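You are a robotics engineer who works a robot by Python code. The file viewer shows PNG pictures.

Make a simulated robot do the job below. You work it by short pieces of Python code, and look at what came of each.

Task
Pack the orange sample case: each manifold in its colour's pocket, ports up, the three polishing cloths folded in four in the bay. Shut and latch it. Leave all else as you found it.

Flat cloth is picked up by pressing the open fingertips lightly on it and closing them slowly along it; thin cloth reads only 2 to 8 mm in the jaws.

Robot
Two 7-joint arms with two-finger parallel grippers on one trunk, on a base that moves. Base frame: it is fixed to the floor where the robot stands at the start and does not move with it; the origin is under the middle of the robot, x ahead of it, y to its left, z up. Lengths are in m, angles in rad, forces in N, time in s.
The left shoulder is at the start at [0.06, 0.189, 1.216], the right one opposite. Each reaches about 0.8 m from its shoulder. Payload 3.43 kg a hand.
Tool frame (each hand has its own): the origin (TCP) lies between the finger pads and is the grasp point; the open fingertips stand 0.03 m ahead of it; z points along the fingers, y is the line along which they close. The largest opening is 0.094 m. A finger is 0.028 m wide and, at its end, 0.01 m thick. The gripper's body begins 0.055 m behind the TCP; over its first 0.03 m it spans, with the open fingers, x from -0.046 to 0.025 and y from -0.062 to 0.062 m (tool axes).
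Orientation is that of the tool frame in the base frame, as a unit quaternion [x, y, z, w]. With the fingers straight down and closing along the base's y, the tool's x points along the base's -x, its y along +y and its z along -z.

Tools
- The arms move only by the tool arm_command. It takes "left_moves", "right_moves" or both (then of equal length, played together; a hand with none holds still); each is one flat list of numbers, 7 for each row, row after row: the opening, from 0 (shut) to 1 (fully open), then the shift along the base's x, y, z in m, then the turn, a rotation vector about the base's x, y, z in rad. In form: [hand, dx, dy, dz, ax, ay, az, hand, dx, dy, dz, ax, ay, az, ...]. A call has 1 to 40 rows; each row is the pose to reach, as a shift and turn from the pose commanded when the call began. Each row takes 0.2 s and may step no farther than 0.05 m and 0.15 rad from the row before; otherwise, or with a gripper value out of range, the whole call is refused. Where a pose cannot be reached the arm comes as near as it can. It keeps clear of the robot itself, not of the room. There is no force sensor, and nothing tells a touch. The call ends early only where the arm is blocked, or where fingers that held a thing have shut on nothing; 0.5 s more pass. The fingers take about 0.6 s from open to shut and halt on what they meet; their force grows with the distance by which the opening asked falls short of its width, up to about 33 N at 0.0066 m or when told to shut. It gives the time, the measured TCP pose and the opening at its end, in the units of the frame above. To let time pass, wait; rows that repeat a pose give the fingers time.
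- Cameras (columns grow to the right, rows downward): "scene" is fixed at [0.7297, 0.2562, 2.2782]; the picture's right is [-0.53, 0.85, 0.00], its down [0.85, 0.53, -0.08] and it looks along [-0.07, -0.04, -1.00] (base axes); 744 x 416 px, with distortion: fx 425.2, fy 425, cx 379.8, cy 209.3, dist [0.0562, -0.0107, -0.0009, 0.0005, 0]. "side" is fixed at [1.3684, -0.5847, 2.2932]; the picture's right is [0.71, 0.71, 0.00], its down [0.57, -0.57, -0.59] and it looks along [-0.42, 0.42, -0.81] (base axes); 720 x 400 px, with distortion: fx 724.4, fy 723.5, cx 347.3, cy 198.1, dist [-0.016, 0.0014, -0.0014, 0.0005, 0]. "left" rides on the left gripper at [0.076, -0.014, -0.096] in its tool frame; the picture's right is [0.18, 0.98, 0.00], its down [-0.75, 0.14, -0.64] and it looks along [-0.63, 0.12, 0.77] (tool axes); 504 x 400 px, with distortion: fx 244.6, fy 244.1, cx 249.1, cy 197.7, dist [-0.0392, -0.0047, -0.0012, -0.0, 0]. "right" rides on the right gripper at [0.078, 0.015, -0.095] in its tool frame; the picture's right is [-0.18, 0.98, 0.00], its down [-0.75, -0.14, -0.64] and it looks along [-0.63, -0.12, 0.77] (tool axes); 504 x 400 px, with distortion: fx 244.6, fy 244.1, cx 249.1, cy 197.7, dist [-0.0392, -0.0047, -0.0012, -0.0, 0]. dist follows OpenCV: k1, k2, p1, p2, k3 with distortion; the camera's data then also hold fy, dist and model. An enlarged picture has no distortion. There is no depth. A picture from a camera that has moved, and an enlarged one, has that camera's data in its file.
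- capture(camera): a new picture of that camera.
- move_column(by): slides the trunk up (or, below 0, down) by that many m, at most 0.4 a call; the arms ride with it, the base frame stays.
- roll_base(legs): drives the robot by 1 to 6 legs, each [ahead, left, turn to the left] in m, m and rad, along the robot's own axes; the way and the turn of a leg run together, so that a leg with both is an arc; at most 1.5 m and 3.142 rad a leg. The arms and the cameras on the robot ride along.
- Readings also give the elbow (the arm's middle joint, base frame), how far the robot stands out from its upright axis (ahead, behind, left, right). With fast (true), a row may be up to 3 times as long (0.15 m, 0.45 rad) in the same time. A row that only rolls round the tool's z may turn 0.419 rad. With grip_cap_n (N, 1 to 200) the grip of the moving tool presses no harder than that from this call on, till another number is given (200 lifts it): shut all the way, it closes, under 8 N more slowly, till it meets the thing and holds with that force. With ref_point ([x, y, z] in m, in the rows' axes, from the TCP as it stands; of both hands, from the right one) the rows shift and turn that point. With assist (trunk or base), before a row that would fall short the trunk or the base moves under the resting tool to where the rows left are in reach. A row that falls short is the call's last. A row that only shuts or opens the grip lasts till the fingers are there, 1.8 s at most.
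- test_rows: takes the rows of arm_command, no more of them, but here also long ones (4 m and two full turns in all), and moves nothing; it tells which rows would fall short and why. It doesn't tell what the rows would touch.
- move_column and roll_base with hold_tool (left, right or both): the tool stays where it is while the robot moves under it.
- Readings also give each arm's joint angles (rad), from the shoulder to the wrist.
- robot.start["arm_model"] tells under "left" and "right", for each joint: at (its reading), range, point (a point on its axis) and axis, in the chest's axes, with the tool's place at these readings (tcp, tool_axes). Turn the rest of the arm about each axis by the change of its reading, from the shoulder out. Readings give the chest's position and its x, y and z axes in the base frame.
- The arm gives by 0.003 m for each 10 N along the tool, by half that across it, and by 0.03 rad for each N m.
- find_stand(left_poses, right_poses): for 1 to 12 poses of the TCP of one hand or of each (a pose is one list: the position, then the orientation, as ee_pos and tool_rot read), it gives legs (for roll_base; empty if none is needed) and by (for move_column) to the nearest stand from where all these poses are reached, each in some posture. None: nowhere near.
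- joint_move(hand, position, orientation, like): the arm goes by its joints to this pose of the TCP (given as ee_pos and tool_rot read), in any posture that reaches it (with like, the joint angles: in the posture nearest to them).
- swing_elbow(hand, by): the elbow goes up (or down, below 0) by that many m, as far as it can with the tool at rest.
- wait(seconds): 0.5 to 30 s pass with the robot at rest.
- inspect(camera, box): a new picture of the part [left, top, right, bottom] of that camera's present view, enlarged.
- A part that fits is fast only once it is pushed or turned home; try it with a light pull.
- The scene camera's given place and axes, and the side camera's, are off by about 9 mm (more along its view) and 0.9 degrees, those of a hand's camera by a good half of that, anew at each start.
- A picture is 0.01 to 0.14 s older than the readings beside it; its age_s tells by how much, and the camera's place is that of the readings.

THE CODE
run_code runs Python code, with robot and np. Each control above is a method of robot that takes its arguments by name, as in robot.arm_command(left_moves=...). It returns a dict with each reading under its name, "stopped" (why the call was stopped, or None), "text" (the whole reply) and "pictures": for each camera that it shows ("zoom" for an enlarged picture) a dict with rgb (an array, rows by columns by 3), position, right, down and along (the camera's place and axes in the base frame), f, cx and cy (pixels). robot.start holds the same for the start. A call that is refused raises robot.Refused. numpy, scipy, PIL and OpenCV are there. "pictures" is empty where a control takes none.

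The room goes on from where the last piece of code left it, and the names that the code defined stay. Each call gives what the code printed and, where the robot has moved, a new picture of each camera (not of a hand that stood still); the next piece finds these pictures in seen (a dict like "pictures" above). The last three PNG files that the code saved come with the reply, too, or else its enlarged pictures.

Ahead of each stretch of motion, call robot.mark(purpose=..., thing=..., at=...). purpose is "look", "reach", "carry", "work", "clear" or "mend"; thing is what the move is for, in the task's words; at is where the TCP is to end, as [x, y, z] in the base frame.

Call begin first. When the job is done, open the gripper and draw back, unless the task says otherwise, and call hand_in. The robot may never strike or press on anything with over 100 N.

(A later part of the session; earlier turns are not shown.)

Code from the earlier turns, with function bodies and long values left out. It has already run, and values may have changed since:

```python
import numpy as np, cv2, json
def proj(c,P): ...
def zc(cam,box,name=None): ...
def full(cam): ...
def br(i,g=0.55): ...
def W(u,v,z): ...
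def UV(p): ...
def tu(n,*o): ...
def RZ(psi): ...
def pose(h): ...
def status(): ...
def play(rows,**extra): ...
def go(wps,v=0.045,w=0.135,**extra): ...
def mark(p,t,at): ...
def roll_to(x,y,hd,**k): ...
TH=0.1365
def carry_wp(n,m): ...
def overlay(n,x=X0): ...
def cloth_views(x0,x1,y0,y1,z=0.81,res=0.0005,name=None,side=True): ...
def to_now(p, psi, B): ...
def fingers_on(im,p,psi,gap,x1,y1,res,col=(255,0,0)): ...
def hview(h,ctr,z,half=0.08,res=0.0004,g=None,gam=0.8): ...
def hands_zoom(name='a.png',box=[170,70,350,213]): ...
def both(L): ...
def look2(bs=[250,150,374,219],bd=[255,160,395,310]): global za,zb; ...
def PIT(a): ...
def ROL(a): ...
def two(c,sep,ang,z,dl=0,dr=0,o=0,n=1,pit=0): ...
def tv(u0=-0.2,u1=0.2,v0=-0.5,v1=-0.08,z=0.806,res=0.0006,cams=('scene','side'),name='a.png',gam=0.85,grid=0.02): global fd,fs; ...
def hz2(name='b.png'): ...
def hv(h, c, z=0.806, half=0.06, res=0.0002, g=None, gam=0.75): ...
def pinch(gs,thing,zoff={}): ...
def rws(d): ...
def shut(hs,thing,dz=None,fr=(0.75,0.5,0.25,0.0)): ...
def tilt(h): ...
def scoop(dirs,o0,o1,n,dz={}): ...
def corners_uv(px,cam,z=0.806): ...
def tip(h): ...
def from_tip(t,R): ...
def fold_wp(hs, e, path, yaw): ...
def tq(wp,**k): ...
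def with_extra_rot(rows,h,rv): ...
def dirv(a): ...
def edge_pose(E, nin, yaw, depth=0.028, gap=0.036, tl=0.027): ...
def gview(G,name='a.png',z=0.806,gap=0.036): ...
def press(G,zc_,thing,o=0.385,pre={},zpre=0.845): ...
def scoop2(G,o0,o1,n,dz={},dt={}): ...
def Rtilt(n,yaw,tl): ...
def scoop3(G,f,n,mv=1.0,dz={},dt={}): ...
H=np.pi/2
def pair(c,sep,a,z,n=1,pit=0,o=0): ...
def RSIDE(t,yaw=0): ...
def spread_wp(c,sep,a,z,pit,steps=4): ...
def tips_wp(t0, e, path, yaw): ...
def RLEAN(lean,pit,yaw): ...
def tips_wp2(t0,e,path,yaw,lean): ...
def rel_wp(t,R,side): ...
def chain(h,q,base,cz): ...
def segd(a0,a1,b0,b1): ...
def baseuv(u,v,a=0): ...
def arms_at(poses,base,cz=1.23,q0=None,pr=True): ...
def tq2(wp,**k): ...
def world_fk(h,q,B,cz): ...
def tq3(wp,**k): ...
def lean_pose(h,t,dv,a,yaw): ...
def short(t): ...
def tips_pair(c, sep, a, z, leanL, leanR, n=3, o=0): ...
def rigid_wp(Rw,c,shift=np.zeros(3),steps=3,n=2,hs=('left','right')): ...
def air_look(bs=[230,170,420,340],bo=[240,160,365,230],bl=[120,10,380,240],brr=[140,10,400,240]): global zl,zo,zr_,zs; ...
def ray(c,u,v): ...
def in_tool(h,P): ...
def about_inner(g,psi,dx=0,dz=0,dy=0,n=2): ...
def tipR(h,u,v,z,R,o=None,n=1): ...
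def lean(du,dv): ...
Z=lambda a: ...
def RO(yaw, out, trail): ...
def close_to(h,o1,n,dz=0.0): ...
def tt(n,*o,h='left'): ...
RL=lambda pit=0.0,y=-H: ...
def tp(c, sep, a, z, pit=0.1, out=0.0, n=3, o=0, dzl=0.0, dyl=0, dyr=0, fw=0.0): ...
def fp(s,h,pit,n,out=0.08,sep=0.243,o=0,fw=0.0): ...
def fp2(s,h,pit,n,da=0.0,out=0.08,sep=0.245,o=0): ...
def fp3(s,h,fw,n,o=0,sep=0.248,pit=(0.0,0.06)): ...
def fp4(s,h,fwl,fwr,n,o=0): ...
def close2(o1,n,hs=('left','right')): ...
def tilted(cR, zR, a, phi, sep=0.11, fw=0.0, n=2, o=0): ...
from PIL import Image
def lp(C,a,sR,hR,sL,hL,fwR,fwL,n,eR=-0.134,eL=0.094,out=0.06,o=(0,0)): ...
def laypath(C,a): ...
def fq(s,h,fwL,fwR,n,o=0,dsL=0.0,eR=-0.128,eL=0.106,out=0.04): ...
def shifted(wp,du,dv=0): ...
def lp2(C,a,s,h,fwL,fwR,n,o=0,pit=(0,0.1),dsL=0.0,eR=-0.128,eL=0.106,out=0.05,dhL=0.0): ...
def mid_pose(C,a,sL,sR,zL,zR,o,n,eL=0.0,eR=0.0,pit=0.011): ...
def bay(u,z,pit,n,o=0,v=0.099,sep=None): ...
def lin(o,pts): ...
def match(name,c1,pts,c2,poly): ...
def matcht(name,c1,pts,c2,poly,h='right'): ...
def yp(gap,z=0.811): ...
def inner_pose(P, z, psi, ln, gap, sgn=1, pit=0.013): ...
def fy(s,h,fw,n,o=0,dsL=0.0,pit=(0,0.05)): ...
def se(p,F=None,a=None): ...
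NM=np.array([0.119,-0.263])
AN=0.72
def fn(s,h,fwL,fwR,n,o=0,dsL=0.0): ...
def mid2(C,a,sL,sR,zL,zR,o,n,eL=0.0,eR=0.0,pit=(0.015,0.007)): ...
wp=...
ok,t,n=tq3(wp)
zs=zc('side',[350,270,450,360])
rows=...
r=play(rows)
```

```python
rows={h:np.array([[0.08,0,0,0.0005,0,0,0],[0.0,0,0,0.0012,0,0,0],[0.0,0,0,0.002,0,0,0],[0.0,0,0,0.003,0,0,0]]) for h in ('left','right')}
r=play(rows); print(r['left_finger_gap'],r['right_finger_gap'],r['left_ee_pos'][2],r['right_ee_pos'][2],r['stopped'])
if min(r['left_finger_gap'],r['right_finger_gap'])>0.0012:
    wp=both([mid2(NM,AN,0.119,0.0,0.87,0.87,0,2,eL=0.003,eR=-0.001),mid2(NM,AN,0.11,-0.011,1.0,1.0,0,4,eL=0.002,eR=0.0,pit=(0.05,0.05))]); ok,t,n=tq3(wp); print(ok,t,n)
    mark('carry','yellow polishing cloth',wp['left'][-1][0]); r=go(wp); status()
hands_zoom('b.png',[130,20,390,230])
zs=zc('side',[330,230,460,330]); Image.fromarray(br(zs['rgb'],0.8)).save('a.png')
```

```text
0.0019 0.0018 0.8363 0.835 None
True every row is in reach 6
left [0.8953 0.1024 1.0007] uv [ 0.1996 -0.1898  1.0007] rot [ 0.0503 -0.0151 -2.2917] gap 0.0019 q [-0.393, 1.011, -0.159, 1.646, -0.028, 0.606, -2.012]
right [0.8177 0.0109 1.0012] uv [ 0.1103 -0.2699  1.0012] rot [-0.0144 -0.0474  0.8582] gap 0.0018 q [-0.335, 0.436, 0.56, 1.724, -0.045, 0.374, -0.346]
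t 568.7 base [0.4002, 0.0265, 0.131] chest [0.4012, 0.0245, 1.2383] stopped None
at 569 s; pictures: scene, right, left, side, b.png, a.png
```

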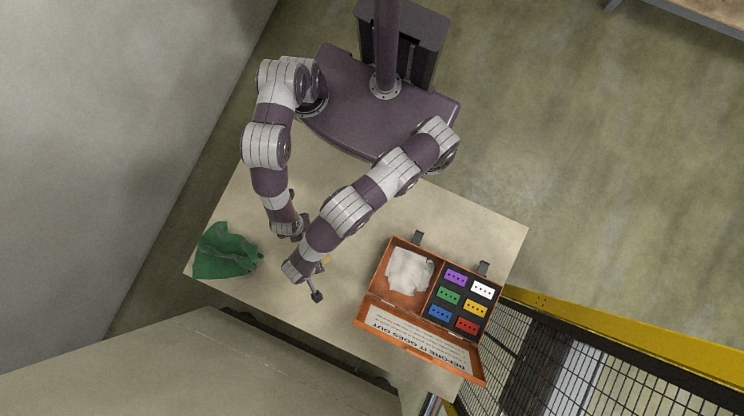

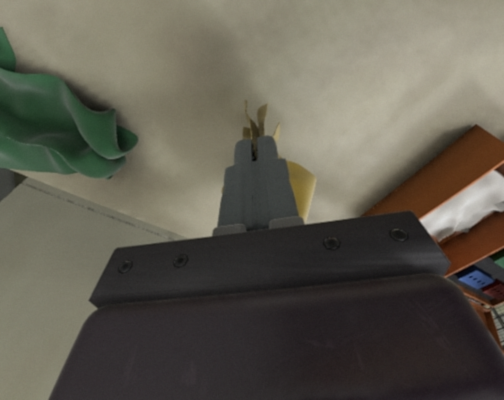

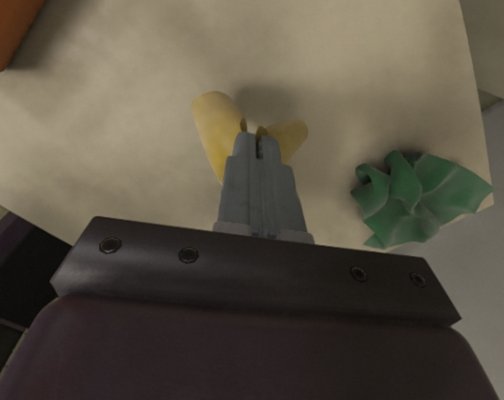

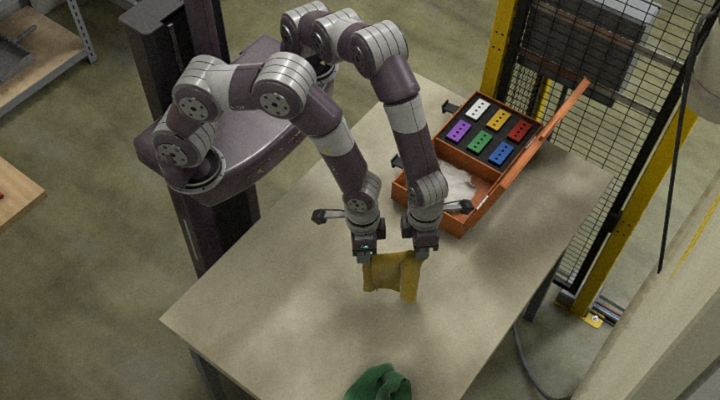

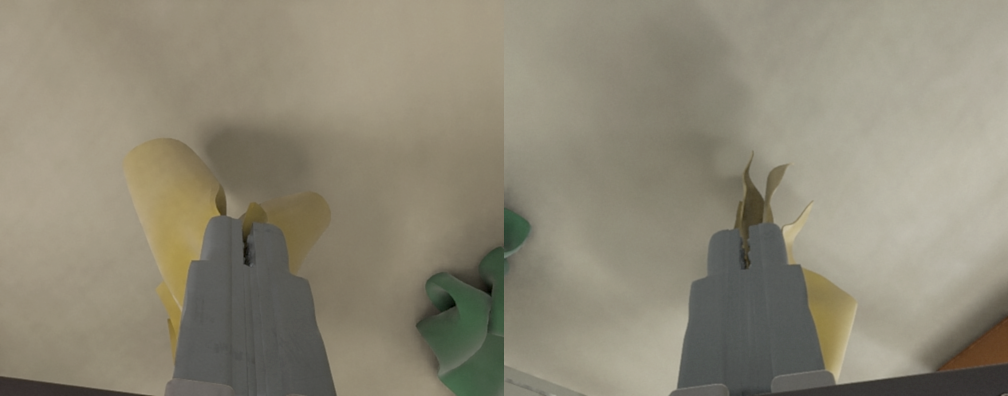

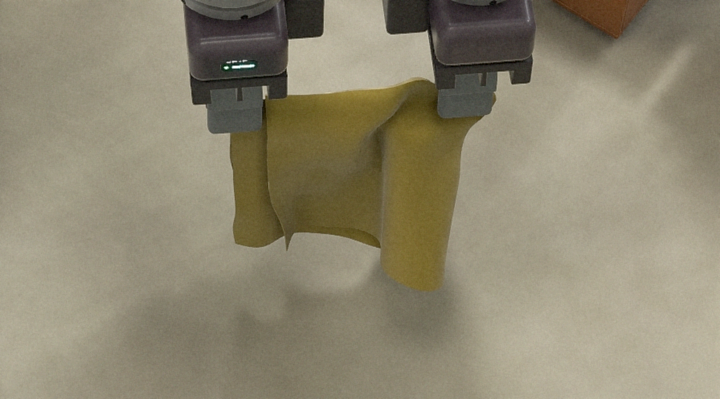

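```python
L=[tp((0.155,-0.2),0.124,-0.45,0.985,0.08,out=(0.18,-0.14),n=3),tp((0.165,-0.16),0.126,0.0,1.01,0.12,out=(0.36,-0.28),n=4)]
wp=both(L); ok,t,n=tq3(wp); print(ok,t,n)
if ok:
    mark('carry','yellow polishing cloth',W(0.13,0.16,1.04)); r=go(wp); status()
    hands_zoom('b.png',[130,20,390,230])
    zs=zc('side',[350,190,480,300]); zo=zc('scene',[290,215,380,290]); Image.fromarray(br(np.vstack([zs['rgb'],zo['rgb'][:,:720]]),0.8)).save('a.png')
```

```text
True every row is in reach 8
left [0.848  0.1764 1.0396] uv [ 0.1628 -0.11    1.0396] rot [ 0.3556  0.2019 -1.4201] gap 0.0019 q [-0.422, 0.794, -0.068, 1.874, -0.625, 0.672, -0.63]
right [0.8627 0.0581 1.0371] uv [ 0.1613 -0.2292  1.0371] rot [ 0.15   -0.3091  1.6909] gap 0.0018 q [-0.267, 0.344, 0.705, 1.489, 0.545, 0.469, -1.777]
t 572.9 base [0.4003, 0.0265, 0.131] chest [0.4025, 0.0249, 1.2383] stopped None
at 573 s; pictures: scene, right, left, side, b.png, a.png
```

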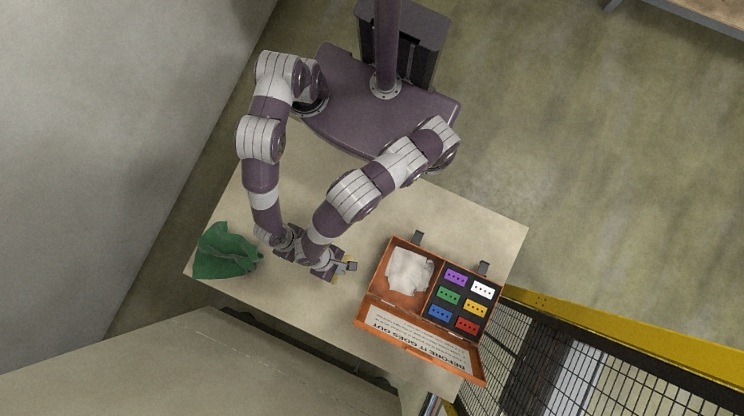

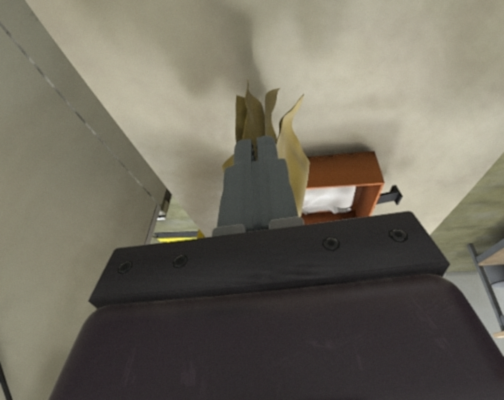

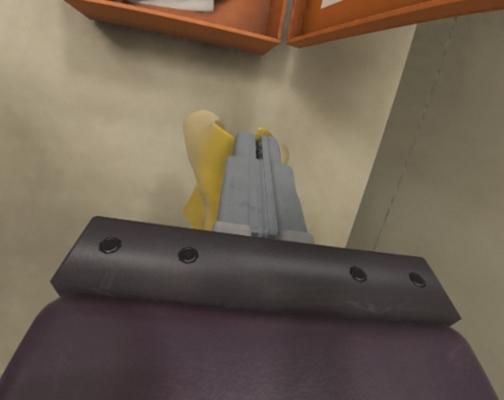

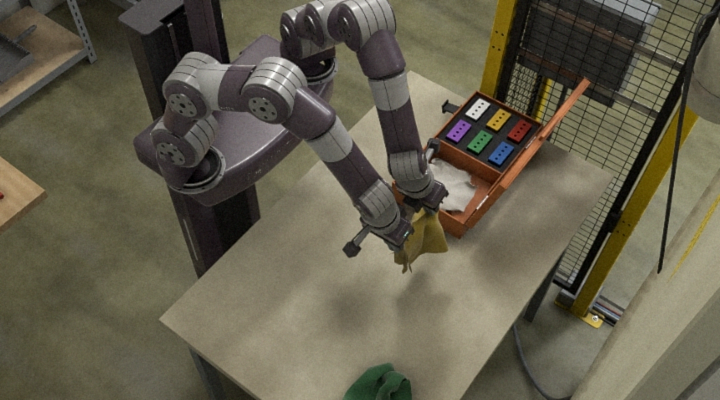

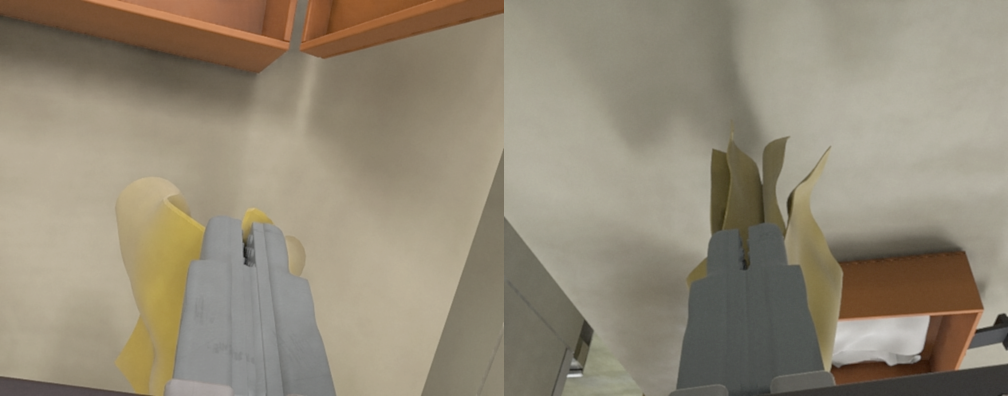

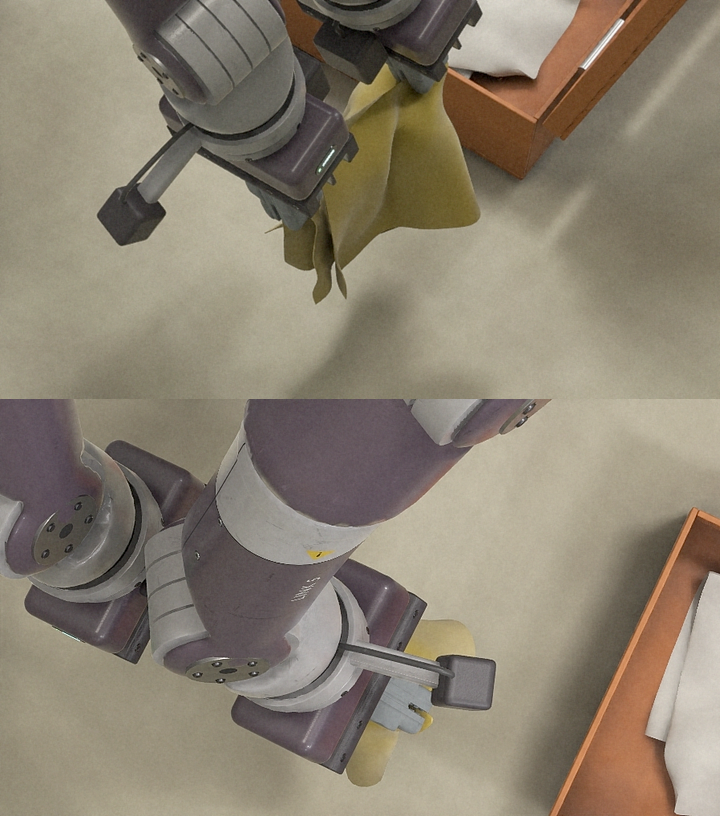

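```python
mark('carry','yellow polishing cloth',W(0.05,0.15,1.04))
r=roll_to(*baseuv(-0.42,0.03,0.0)); status(); print(UV(tip('left')),UV(tip('right')))
def bay2(u,z,pit,n,o=0,v=0.104,sep=0.126,out=(0.33,-0.26)): return tp((u,v),sep,0.0,z,pit,out=out,n=n,o=o)
L=[bay2(0.14,1.0,0.2,3),bay2(0.155,0.955,0.24,2),bay2(0.18,0.935,0.3,2),bay2(0.145,0.905,0.28,2),bay2(0.10,0.872,0.25,2),bay2(0.068,0.848,0.2,2),bay2(0.055,0.834,0.15,1)]
print(tq3(both(L)))
cr=full('right'); cl=full('left'); Image.fromarray(br(np.hstack([cl['rgb'],cr['rgb']]),0.8)).save('b.png')
for nme,P in (('FR',W(0,0,0.872)),('BR',W(0.207,0,0.872))): print(nme,proj(cl,P),proj(cr,P))
```

```text
[-0.11954066575760526, 0.22727337371410591, 0.005500000000000005] None
left [0.6994 0.3881 1.0395] uv [0.0444 0.1199 1.0395] rot [ 0.355   0.1972 -1.409 ] gap 0.0019 q [-0.421, 0.792, -0.066, 1.876, -0.63, 0.667, -0.62]
right [0.7143 0.2696 1.0374] uv [0.0431 0.0005 1.0374] rot [ 0.1523 -0.3091  1.6978] gap 0.0018 q [-0.269, 0.342, 0.707, 1.491, 0.545, 0.469, -1.775]
t 575.6 base [0.2562, 0.2317, 0.142] chest [0.2542, 0.2333, 1.2384] stopped None
[0.0481 0.1302 1.0116] [0.0465 0.0088 1.0088]
(True, 'every row is in reach', 14)
FR [[175.4748 231.3195]] [[315.4076  38.8173]]
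BR [[322.0894 239.1658]] [[117.5955  73.001 ]]
at 576 s; pictures: scene, right, left, side, b.png
```

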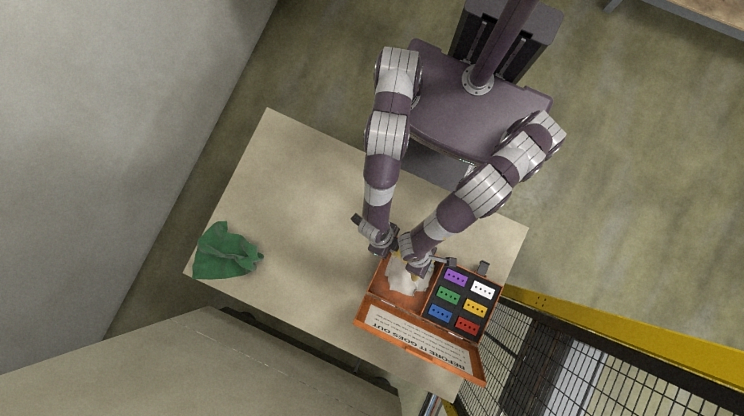

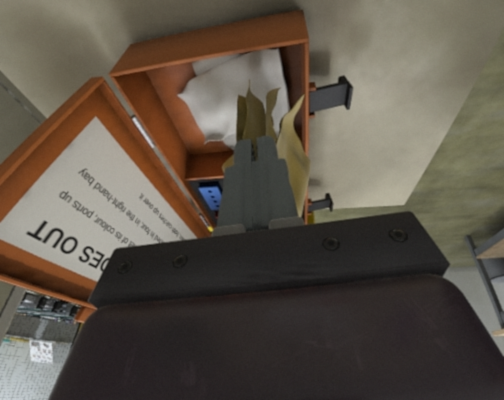

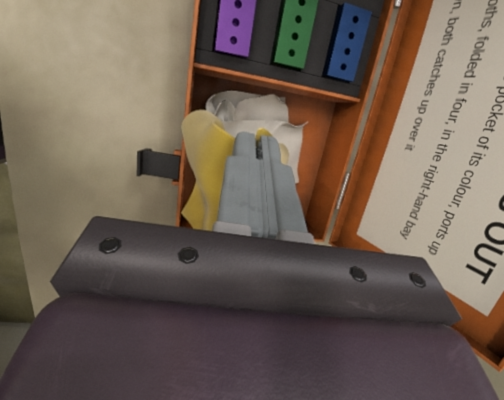

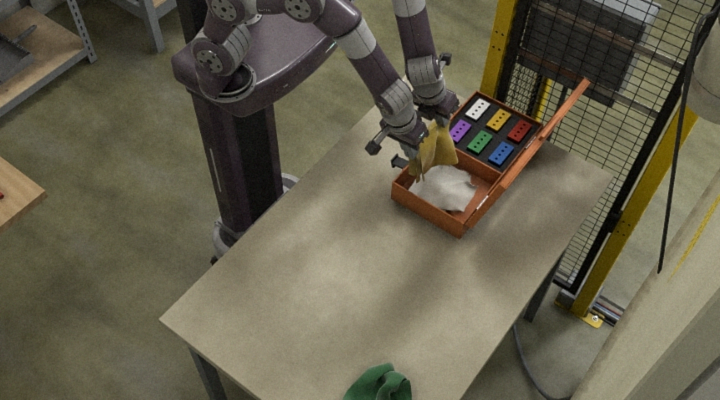

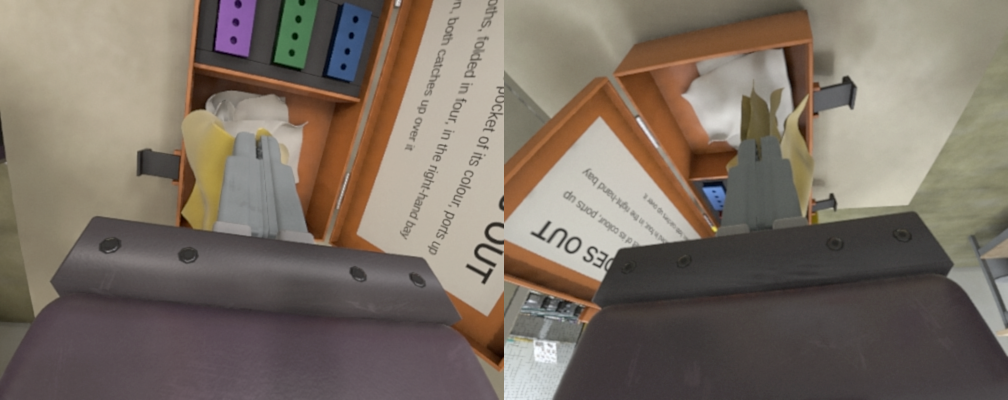

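```python
wp=both(L); mark('carry','yellow polishing cloth',wp['left'][-1][0]); r=go(wp); status()
def bay_look():
    global zs,zo
    hands_zoom('b.png',[130,20,450,270])
    zs=zc('side',[385,120,505,240]); zo=zc('scene',[360,230,460,320]); Image.fromarray(br(np.vstack([zs['rgb'],zo['rgb'][:,:720]]),0.8)).save('a.png')
bay_look()
```

```text
left [0.7018 0.4224 0.8639] uv [0.0515 0.1536 0.8639] rot [ 0.3576  0.147  -1.4237] gap 0.0019 q [-0.326, 1.133, 0.173, 1.62, -1.154, 0.386, -0.138]
right [0.7169 0.305  0.8638] uv [0.0505 0.0352 0.8638] rot [ 0.1135 -0.3225  1.6895] gap 0.0018 q [-0.361, 0.763, 0.972, 0.984, 0.808, 0.262, -1.969]
t 579.0 base [0.2562, 0.2317, 0.142] chest [0.2552, 0.2328, 1.238] stopped None
at 579 s; pictures: scene, right, left, side, b.png, a.png
```

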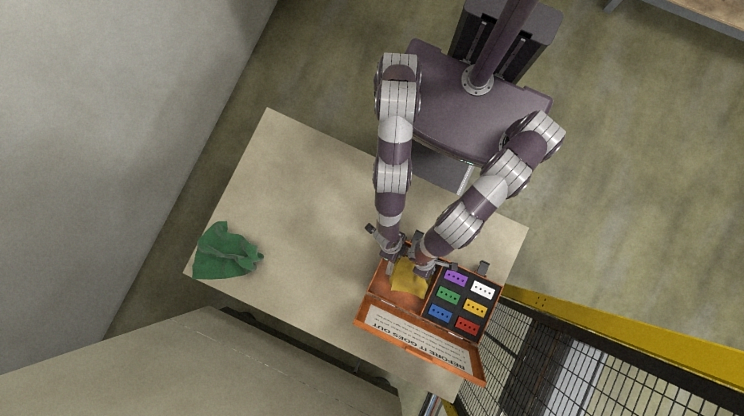

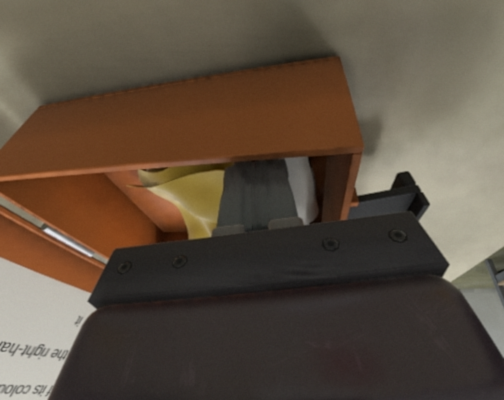

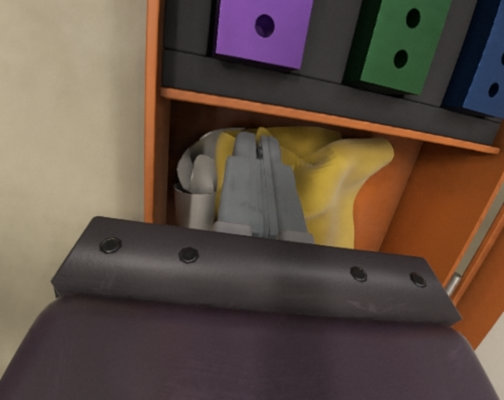

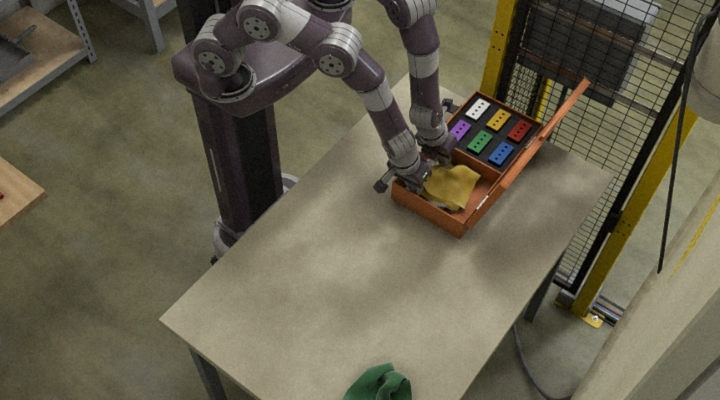

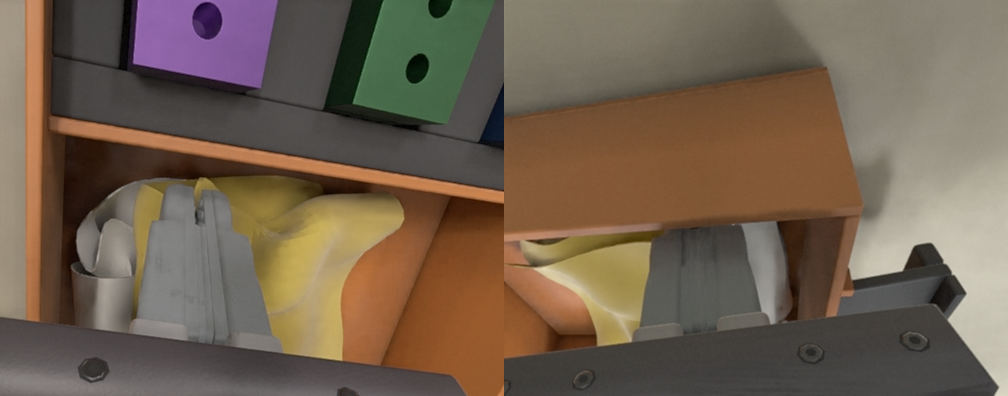

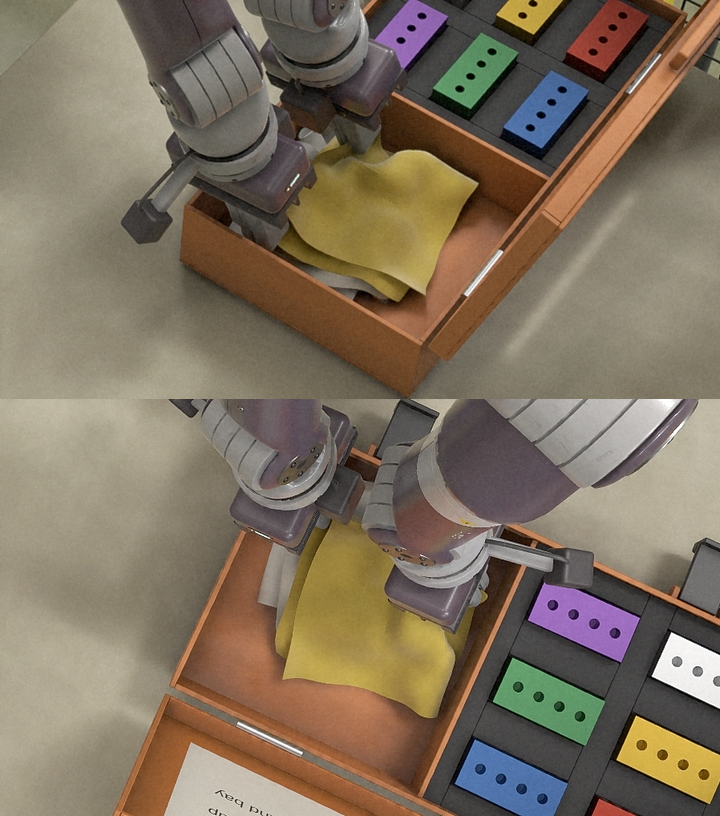

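```python
L=[bay2(0.048,0.831,0.1,1,out=(0.3,-0.24)),bay2(0.044,0.831,0.05,3,o=0.22,out=(0.27,-0.21)),bay2(0.044,0.855,0.03,1,o=0.24,out=(0.22,-0.17)),bay2(0.06,0.94,0.05,3,o=0.3,sep=0.15,v=0.10,out=(0.05,-0.02))]
wp=both(L); ok,t,n=tq3(wp); print(ok,t,n)
if ok:
    mark('clear','yellow polishing cloth',wp['left'][-1][0]); r=go(wp); status(); bay_look()
    tv(-0.01,0.22,-0.01,0.22,z=0.822,res=0.0005,cams=('scene','left','right'),name='c.png',gam=0.8)
```

```text
True every row is in reach 8
left [0.7048 0.4467 0.9681] uv [0.0578 0.1773 0.9681] rot [ 0.0786  0.0218 -1.4298] gap 0.0279 q [-0.131, 0.925, -0.042, 1.854, -0.185, 0.377, -1.271]
right [0.7266 0.2931 0.9689] uv [0.0585 0.0221 0.9689] rot [-0.0227 -0.0544  1.7148] gap 0.0286 q [-0.415, 0.689, 0.552, 1.306, -0.012, 0.541, -1.148]
t 581.3 base [0.2562, 0.2317, 0.142] chest [0.2553, 0.2332, 1.2379] stopped None
at 581 s; pictures: scene, right, left, side, b.png, a.png, c.png
```

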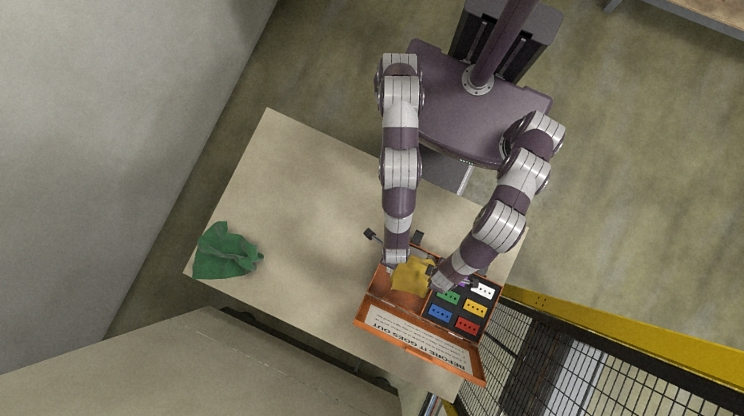

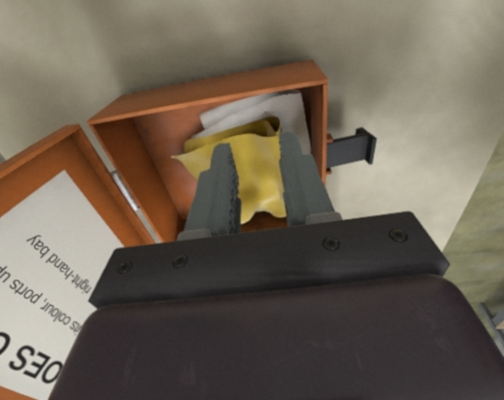

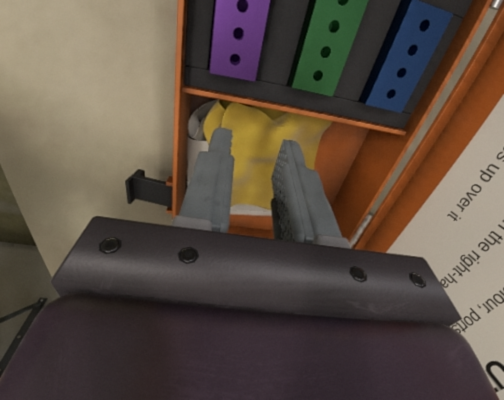

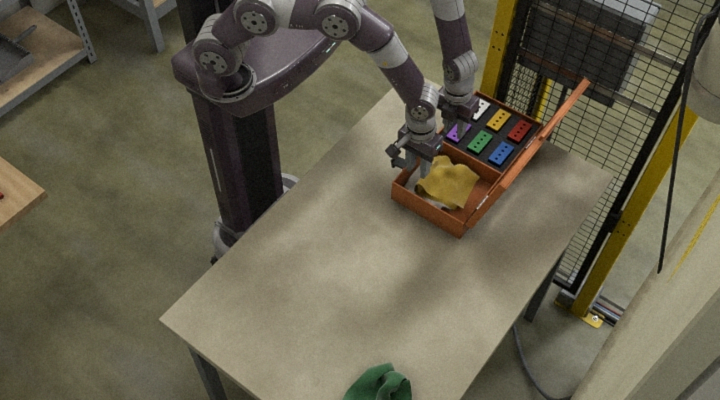

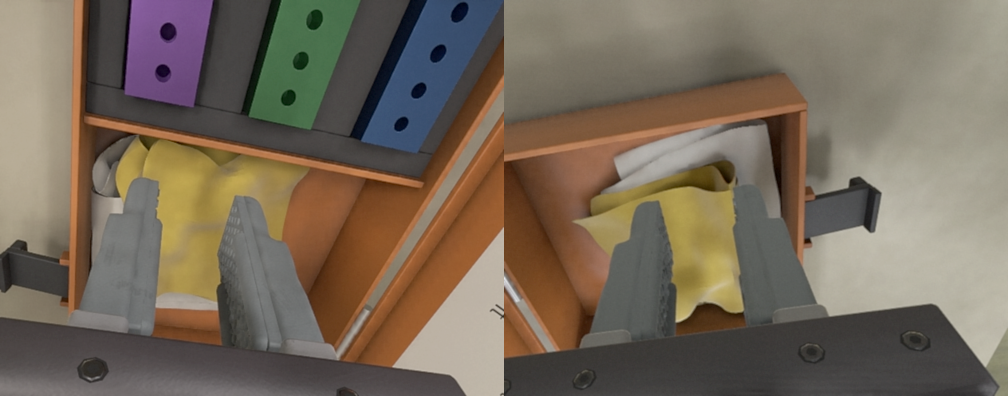

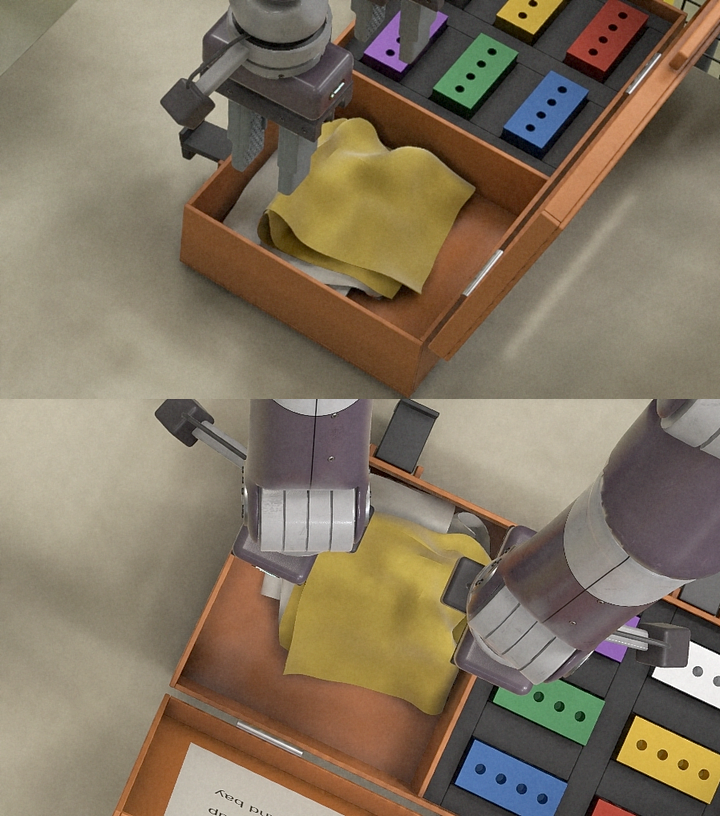

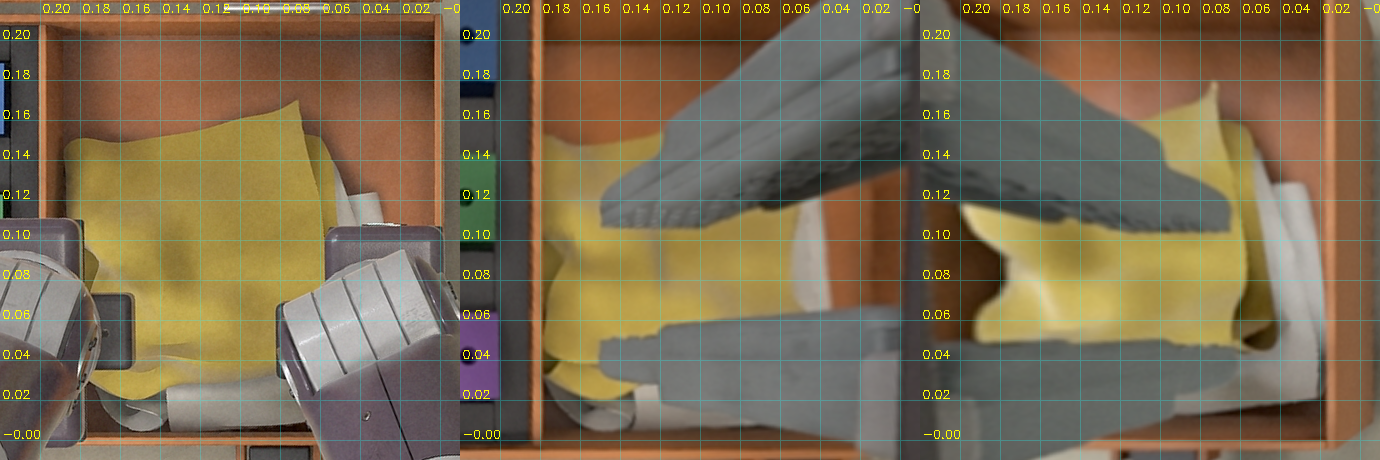

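```python
za=zc('scene',[180,212,280,290]); zb=zc('side',[335,355,420,400])
Image.fromarray(br(za['rgb'],0.65)).save('a.png'); Image.fromarray(br(zb['rgb'],0.65)).save('b.png')
tv(0.17,0.44,-0.62,-0.34,res=0.00035,cams=('scene',),name='c.png',gam=0.65)
```

```text
at 581 s; pictures: a.png, b.png, c.png
```

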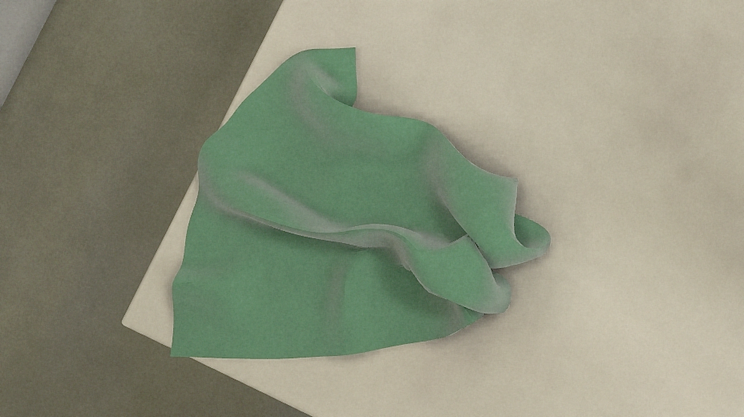

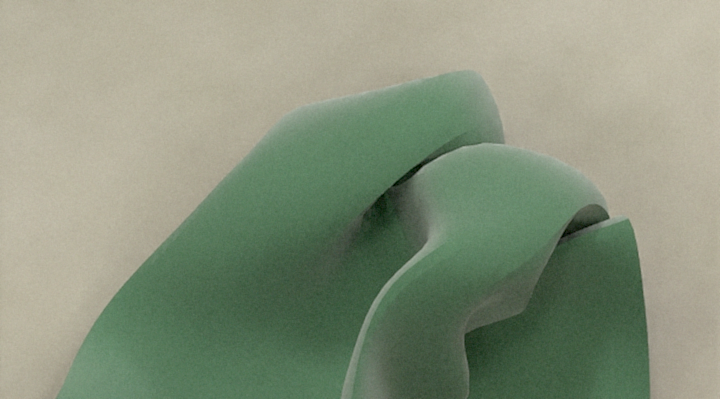

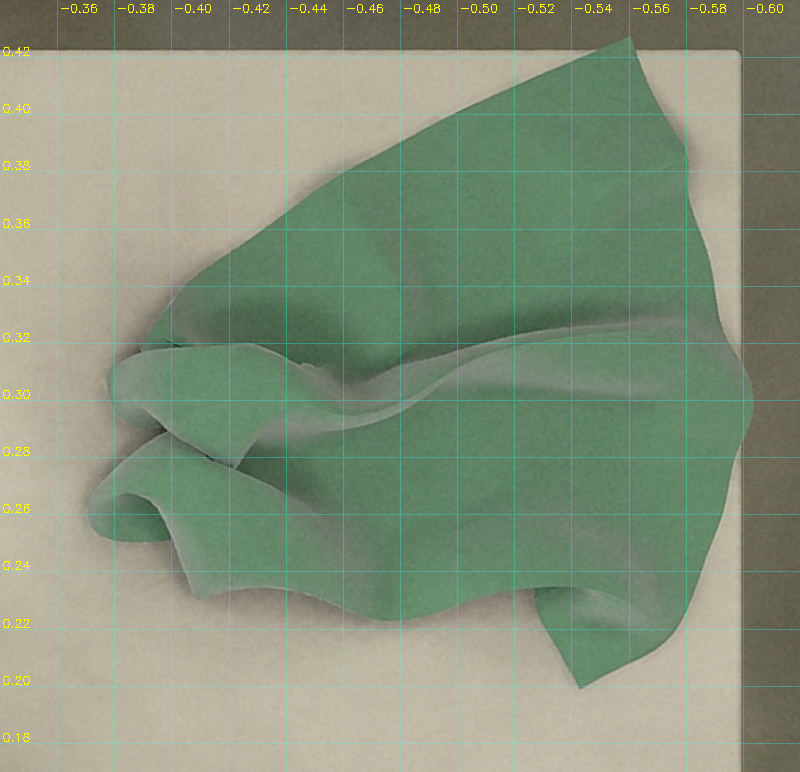

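```python
tu('G2',(za,517,180),(zb,303,107)); 
match('near edge',za,[(500,177),(475,166),(450,142),(430,122)],zb,[(303,107),(265,140),(200,205),(130,280),(95,325),(60,395)])
mark('reach','green polishing cloth',W(0.213,-0.138,0.968)); r=roll_to(*baseuv(-0.265,-0.285,0.0)); status()
```

```text
G2 [ 0.2311 -0.4046  0.8174] [0.0013, 0.0013]
near edge [ 0.2322 -0.4143  0.8236] [0.0, 0.0]
near edge [ 0.2318 -0.4303  0.8299] [0.0001, 0.0001]
near edge [ 0.2263 -0.4548  0.819 ] [0.0, 0.0]
near edge [ 0.222  -0.4765  0.805 ] [0.0001, 0.0001]
[0.1500679639827445, -0.31071321126058254, -0.005499999999999977] None
left [0.9022 0.1548 0.9681] uv [ 0.2136 -0.1388  0.9681] rot [ 0.0787  0.0218 -1.4398] gap 0.0279 q [-0.133, 0.925, -0.044, 1.852, -0.185, 0.379, -1.269]
right [0.923  0.0011 0.9687] uv [ 0.2133 -0.2939  0.9687] rot [-0.0204 -0.0544  1.7063] gap 0.0286 q [-0.414, 0.691, 0.552, 1.306, -0.01, 0.541, -1.15]
t 584.0 base [0.446, -0.0529, 0.135] chest [0.4507, -0.0548, 1.2381] stopped None
at 584 s; pictures: scene, right, left, side
```

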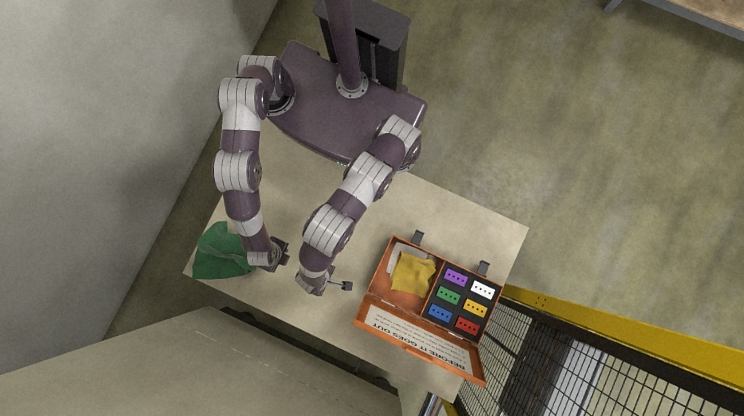

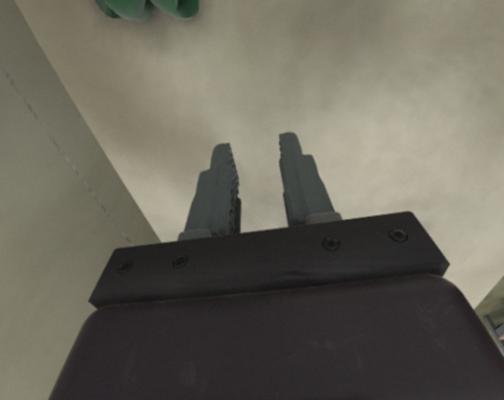

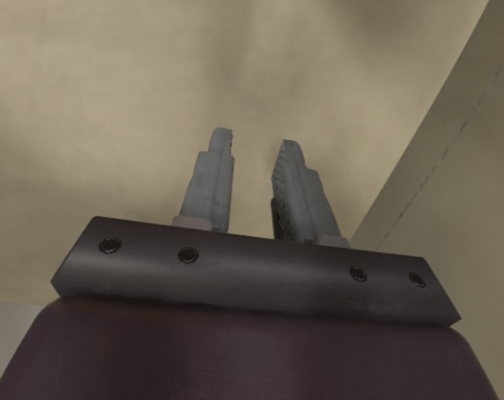

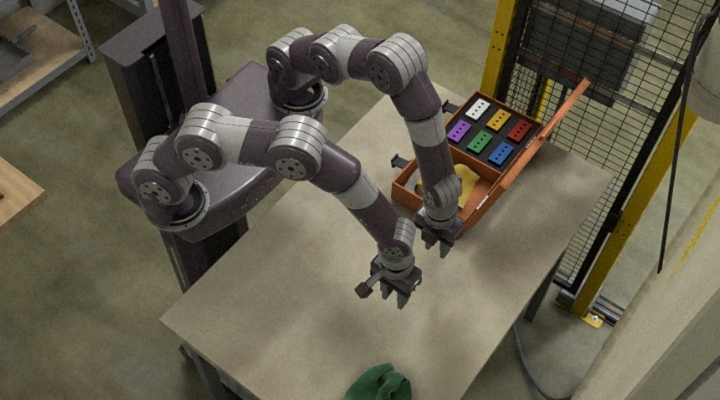

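```python
def low_pose(P,z,psi,ln,gap,sgn=1,side=0.0):
    # P,z: tip edge of the lower (trailing) pad; the hand leans toward sgn*tool y
    ov=sgn*np.array([-np.sin(psi),np.cos(psi)]); d=np.array([np.cos(psi),np.sin(psi)]); R=lean(*(ln*ov+side*d))*RZ(TH+psi)
    return from_tip(W(P[0],P[1],z)+R.apply([0,sgn*gap/2,0]),R),R
gG=0.032
a0=low_pose((0.19,-0.38),0.88,-H,0.45,gG); a1=low_pose((0.212,-0.421),0.8135,-H,0.7,gG); a2=low_pose((0.25,-0.421),0.8135,-H,0.7,gG)
Rr1=PIT(0.05)*RZ(TH+1.3)
wp={'left':[(*a0,gG/0.094,6),(*a1,gG/0.094,4)],'right':[(W(0.2,-0.55,0.97),Rr1,0.44,6),(W(0.2,-0.60,0.96),Rr1,0.44,4)]}
print(tq3({'left':wp['left']+[(*a2,gG/0.094,2)],'right':wp['right']+[wp['right'][-1]]}))
ok,t,n=tq3(wp)
if ok:
    mark('reach','green polishing cloth',a2[0]); r=go(wp); status(); print(r['left_elbow'],r['right_elbow'])
    zl=zc('left',[170,60,420,260]); Image.fromarray(br(zl['rgb'],0.65)).resize((1008,792),Image.LANCZOS).save('a.png')
    zb=zc('side',[325,340,420,400]); Image.fromarray(br(zb['rgb'],0.65)).save('b.png')
```

```text
(True, 'every row is in reach', 16)
left [ 0.932  -0.1255  0.8463] uv [ 0.205  -0.4205  0.8463] rot [ 0.5729 -0.4974 -1.368 ] gap 0.0309 q [-0.86, 1.079, 0.728, 0.929, -1.733, 0.518, 0.92]
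right [ 0.9511 -0.3045  0.96  ] uv [ 0.1996 -0.6005  0.96  ] rot [-0.0306 -0.0436  1.436 ] gap 0.0406 q [0.304, 0.634, 0.565, 1.452, 0.024, 0.442, -1.628]
t 587.4 base [0.446, -0.0529, 0.135] chest [0.45, -0.0565, 1.2345] stopped None
[0.6959, -0.0499, 1.2392] [0.7829, -0.2771, 1.388]
at 587 s; pictures: scene, right, left, side, a.png, b.png
```

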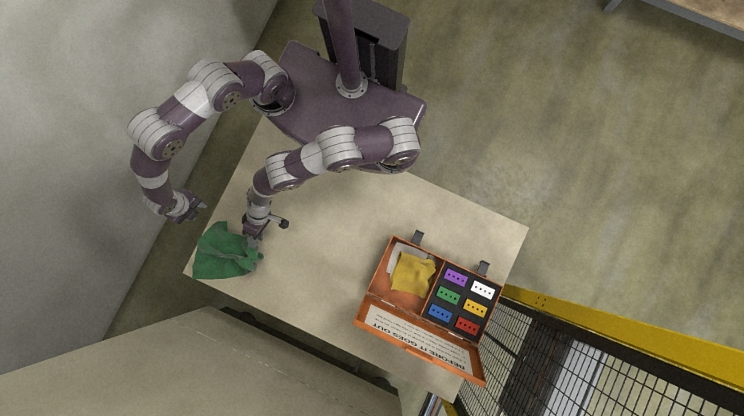

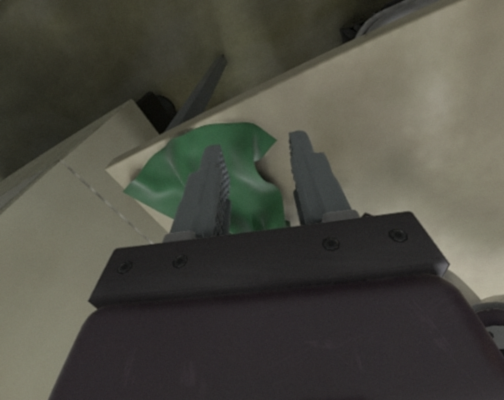

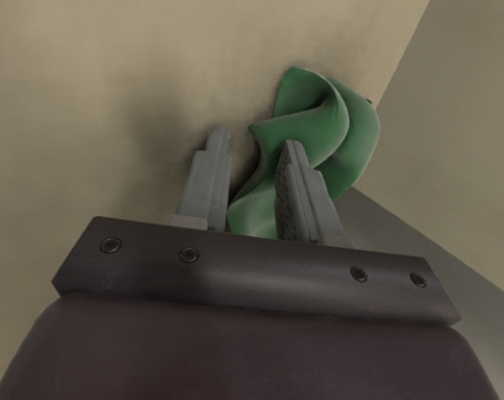

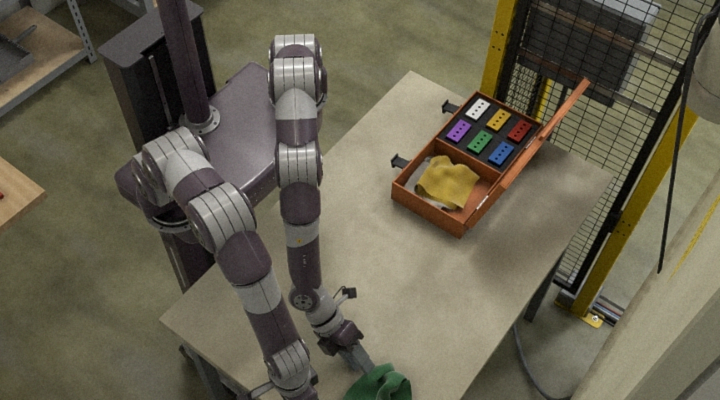

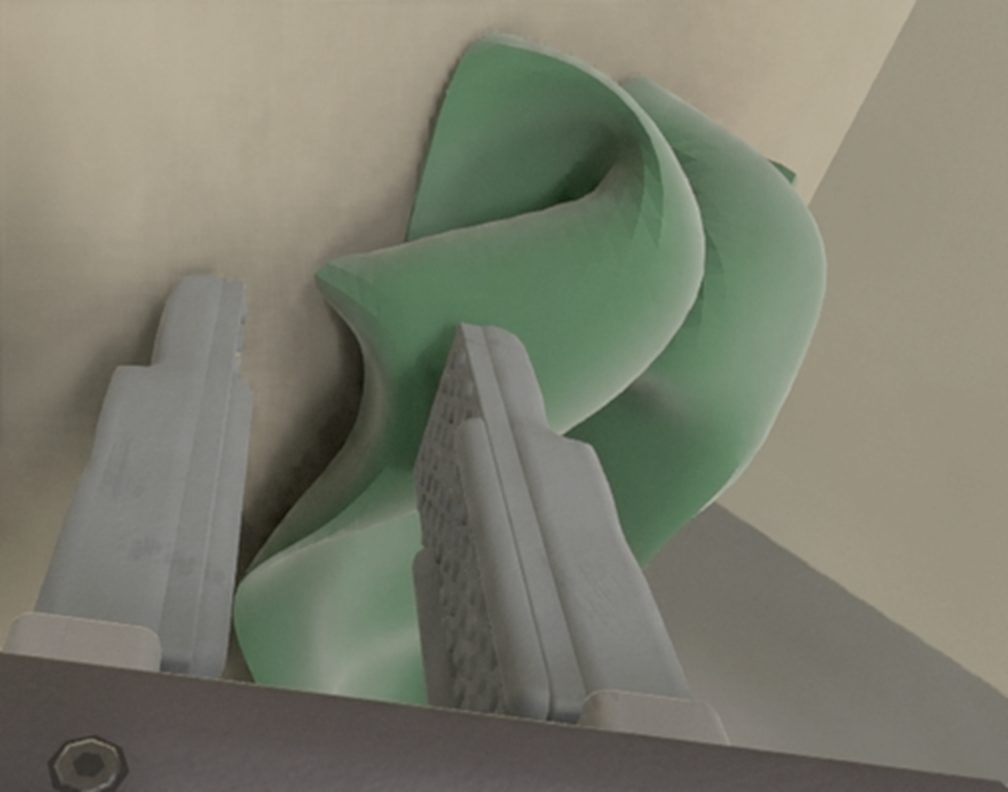

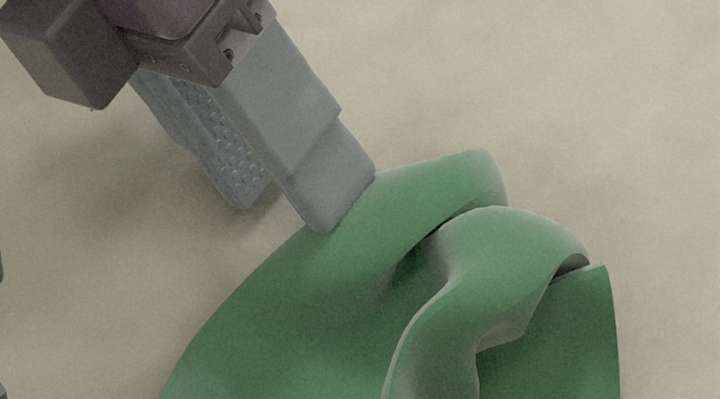

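```python
a2=low_pose((0.247,-0.42),0.8125,-H,0.7,0.04)
r=go({'left':[(*a2,0.04/0.094,3)]}); status()
zl=zc('left',[170,60,420,260]); Image.fromarray(br(zl['rgb'],0.65)).save('a.png')
zb=zc('side',[325,340,420,400]); Image.fromarray(br(zb['rgb'],0.65)).save('b.png')
```

```text
left [ 0.9692 -0.1196  0.8489] uv [ 0.2426 -0.4198  0.8489] rot [ 0.5728 -0.5017 -1.372 ] gap 0.0398 q [-0.794, 1.164, 0.616, 0.881, -1.679, 0.48, 0.785]
right [ 0.9507 -0.3045  0.9602] uv [ 0.1992 -0.6004  0.9602] rot [-0.0327 -0.0436  1.436 ] gap 0.0406 q [0.304, 0.632, 0.565, 1.454, 0.024, 0.442, -1.628]
t 588.6 base [0.446, -0.0529, 0.135] chest [0.4498, -0.0564, 1.2345] stopped None
at 589 s; pictures: scene, left, side, a.png, b.png
```

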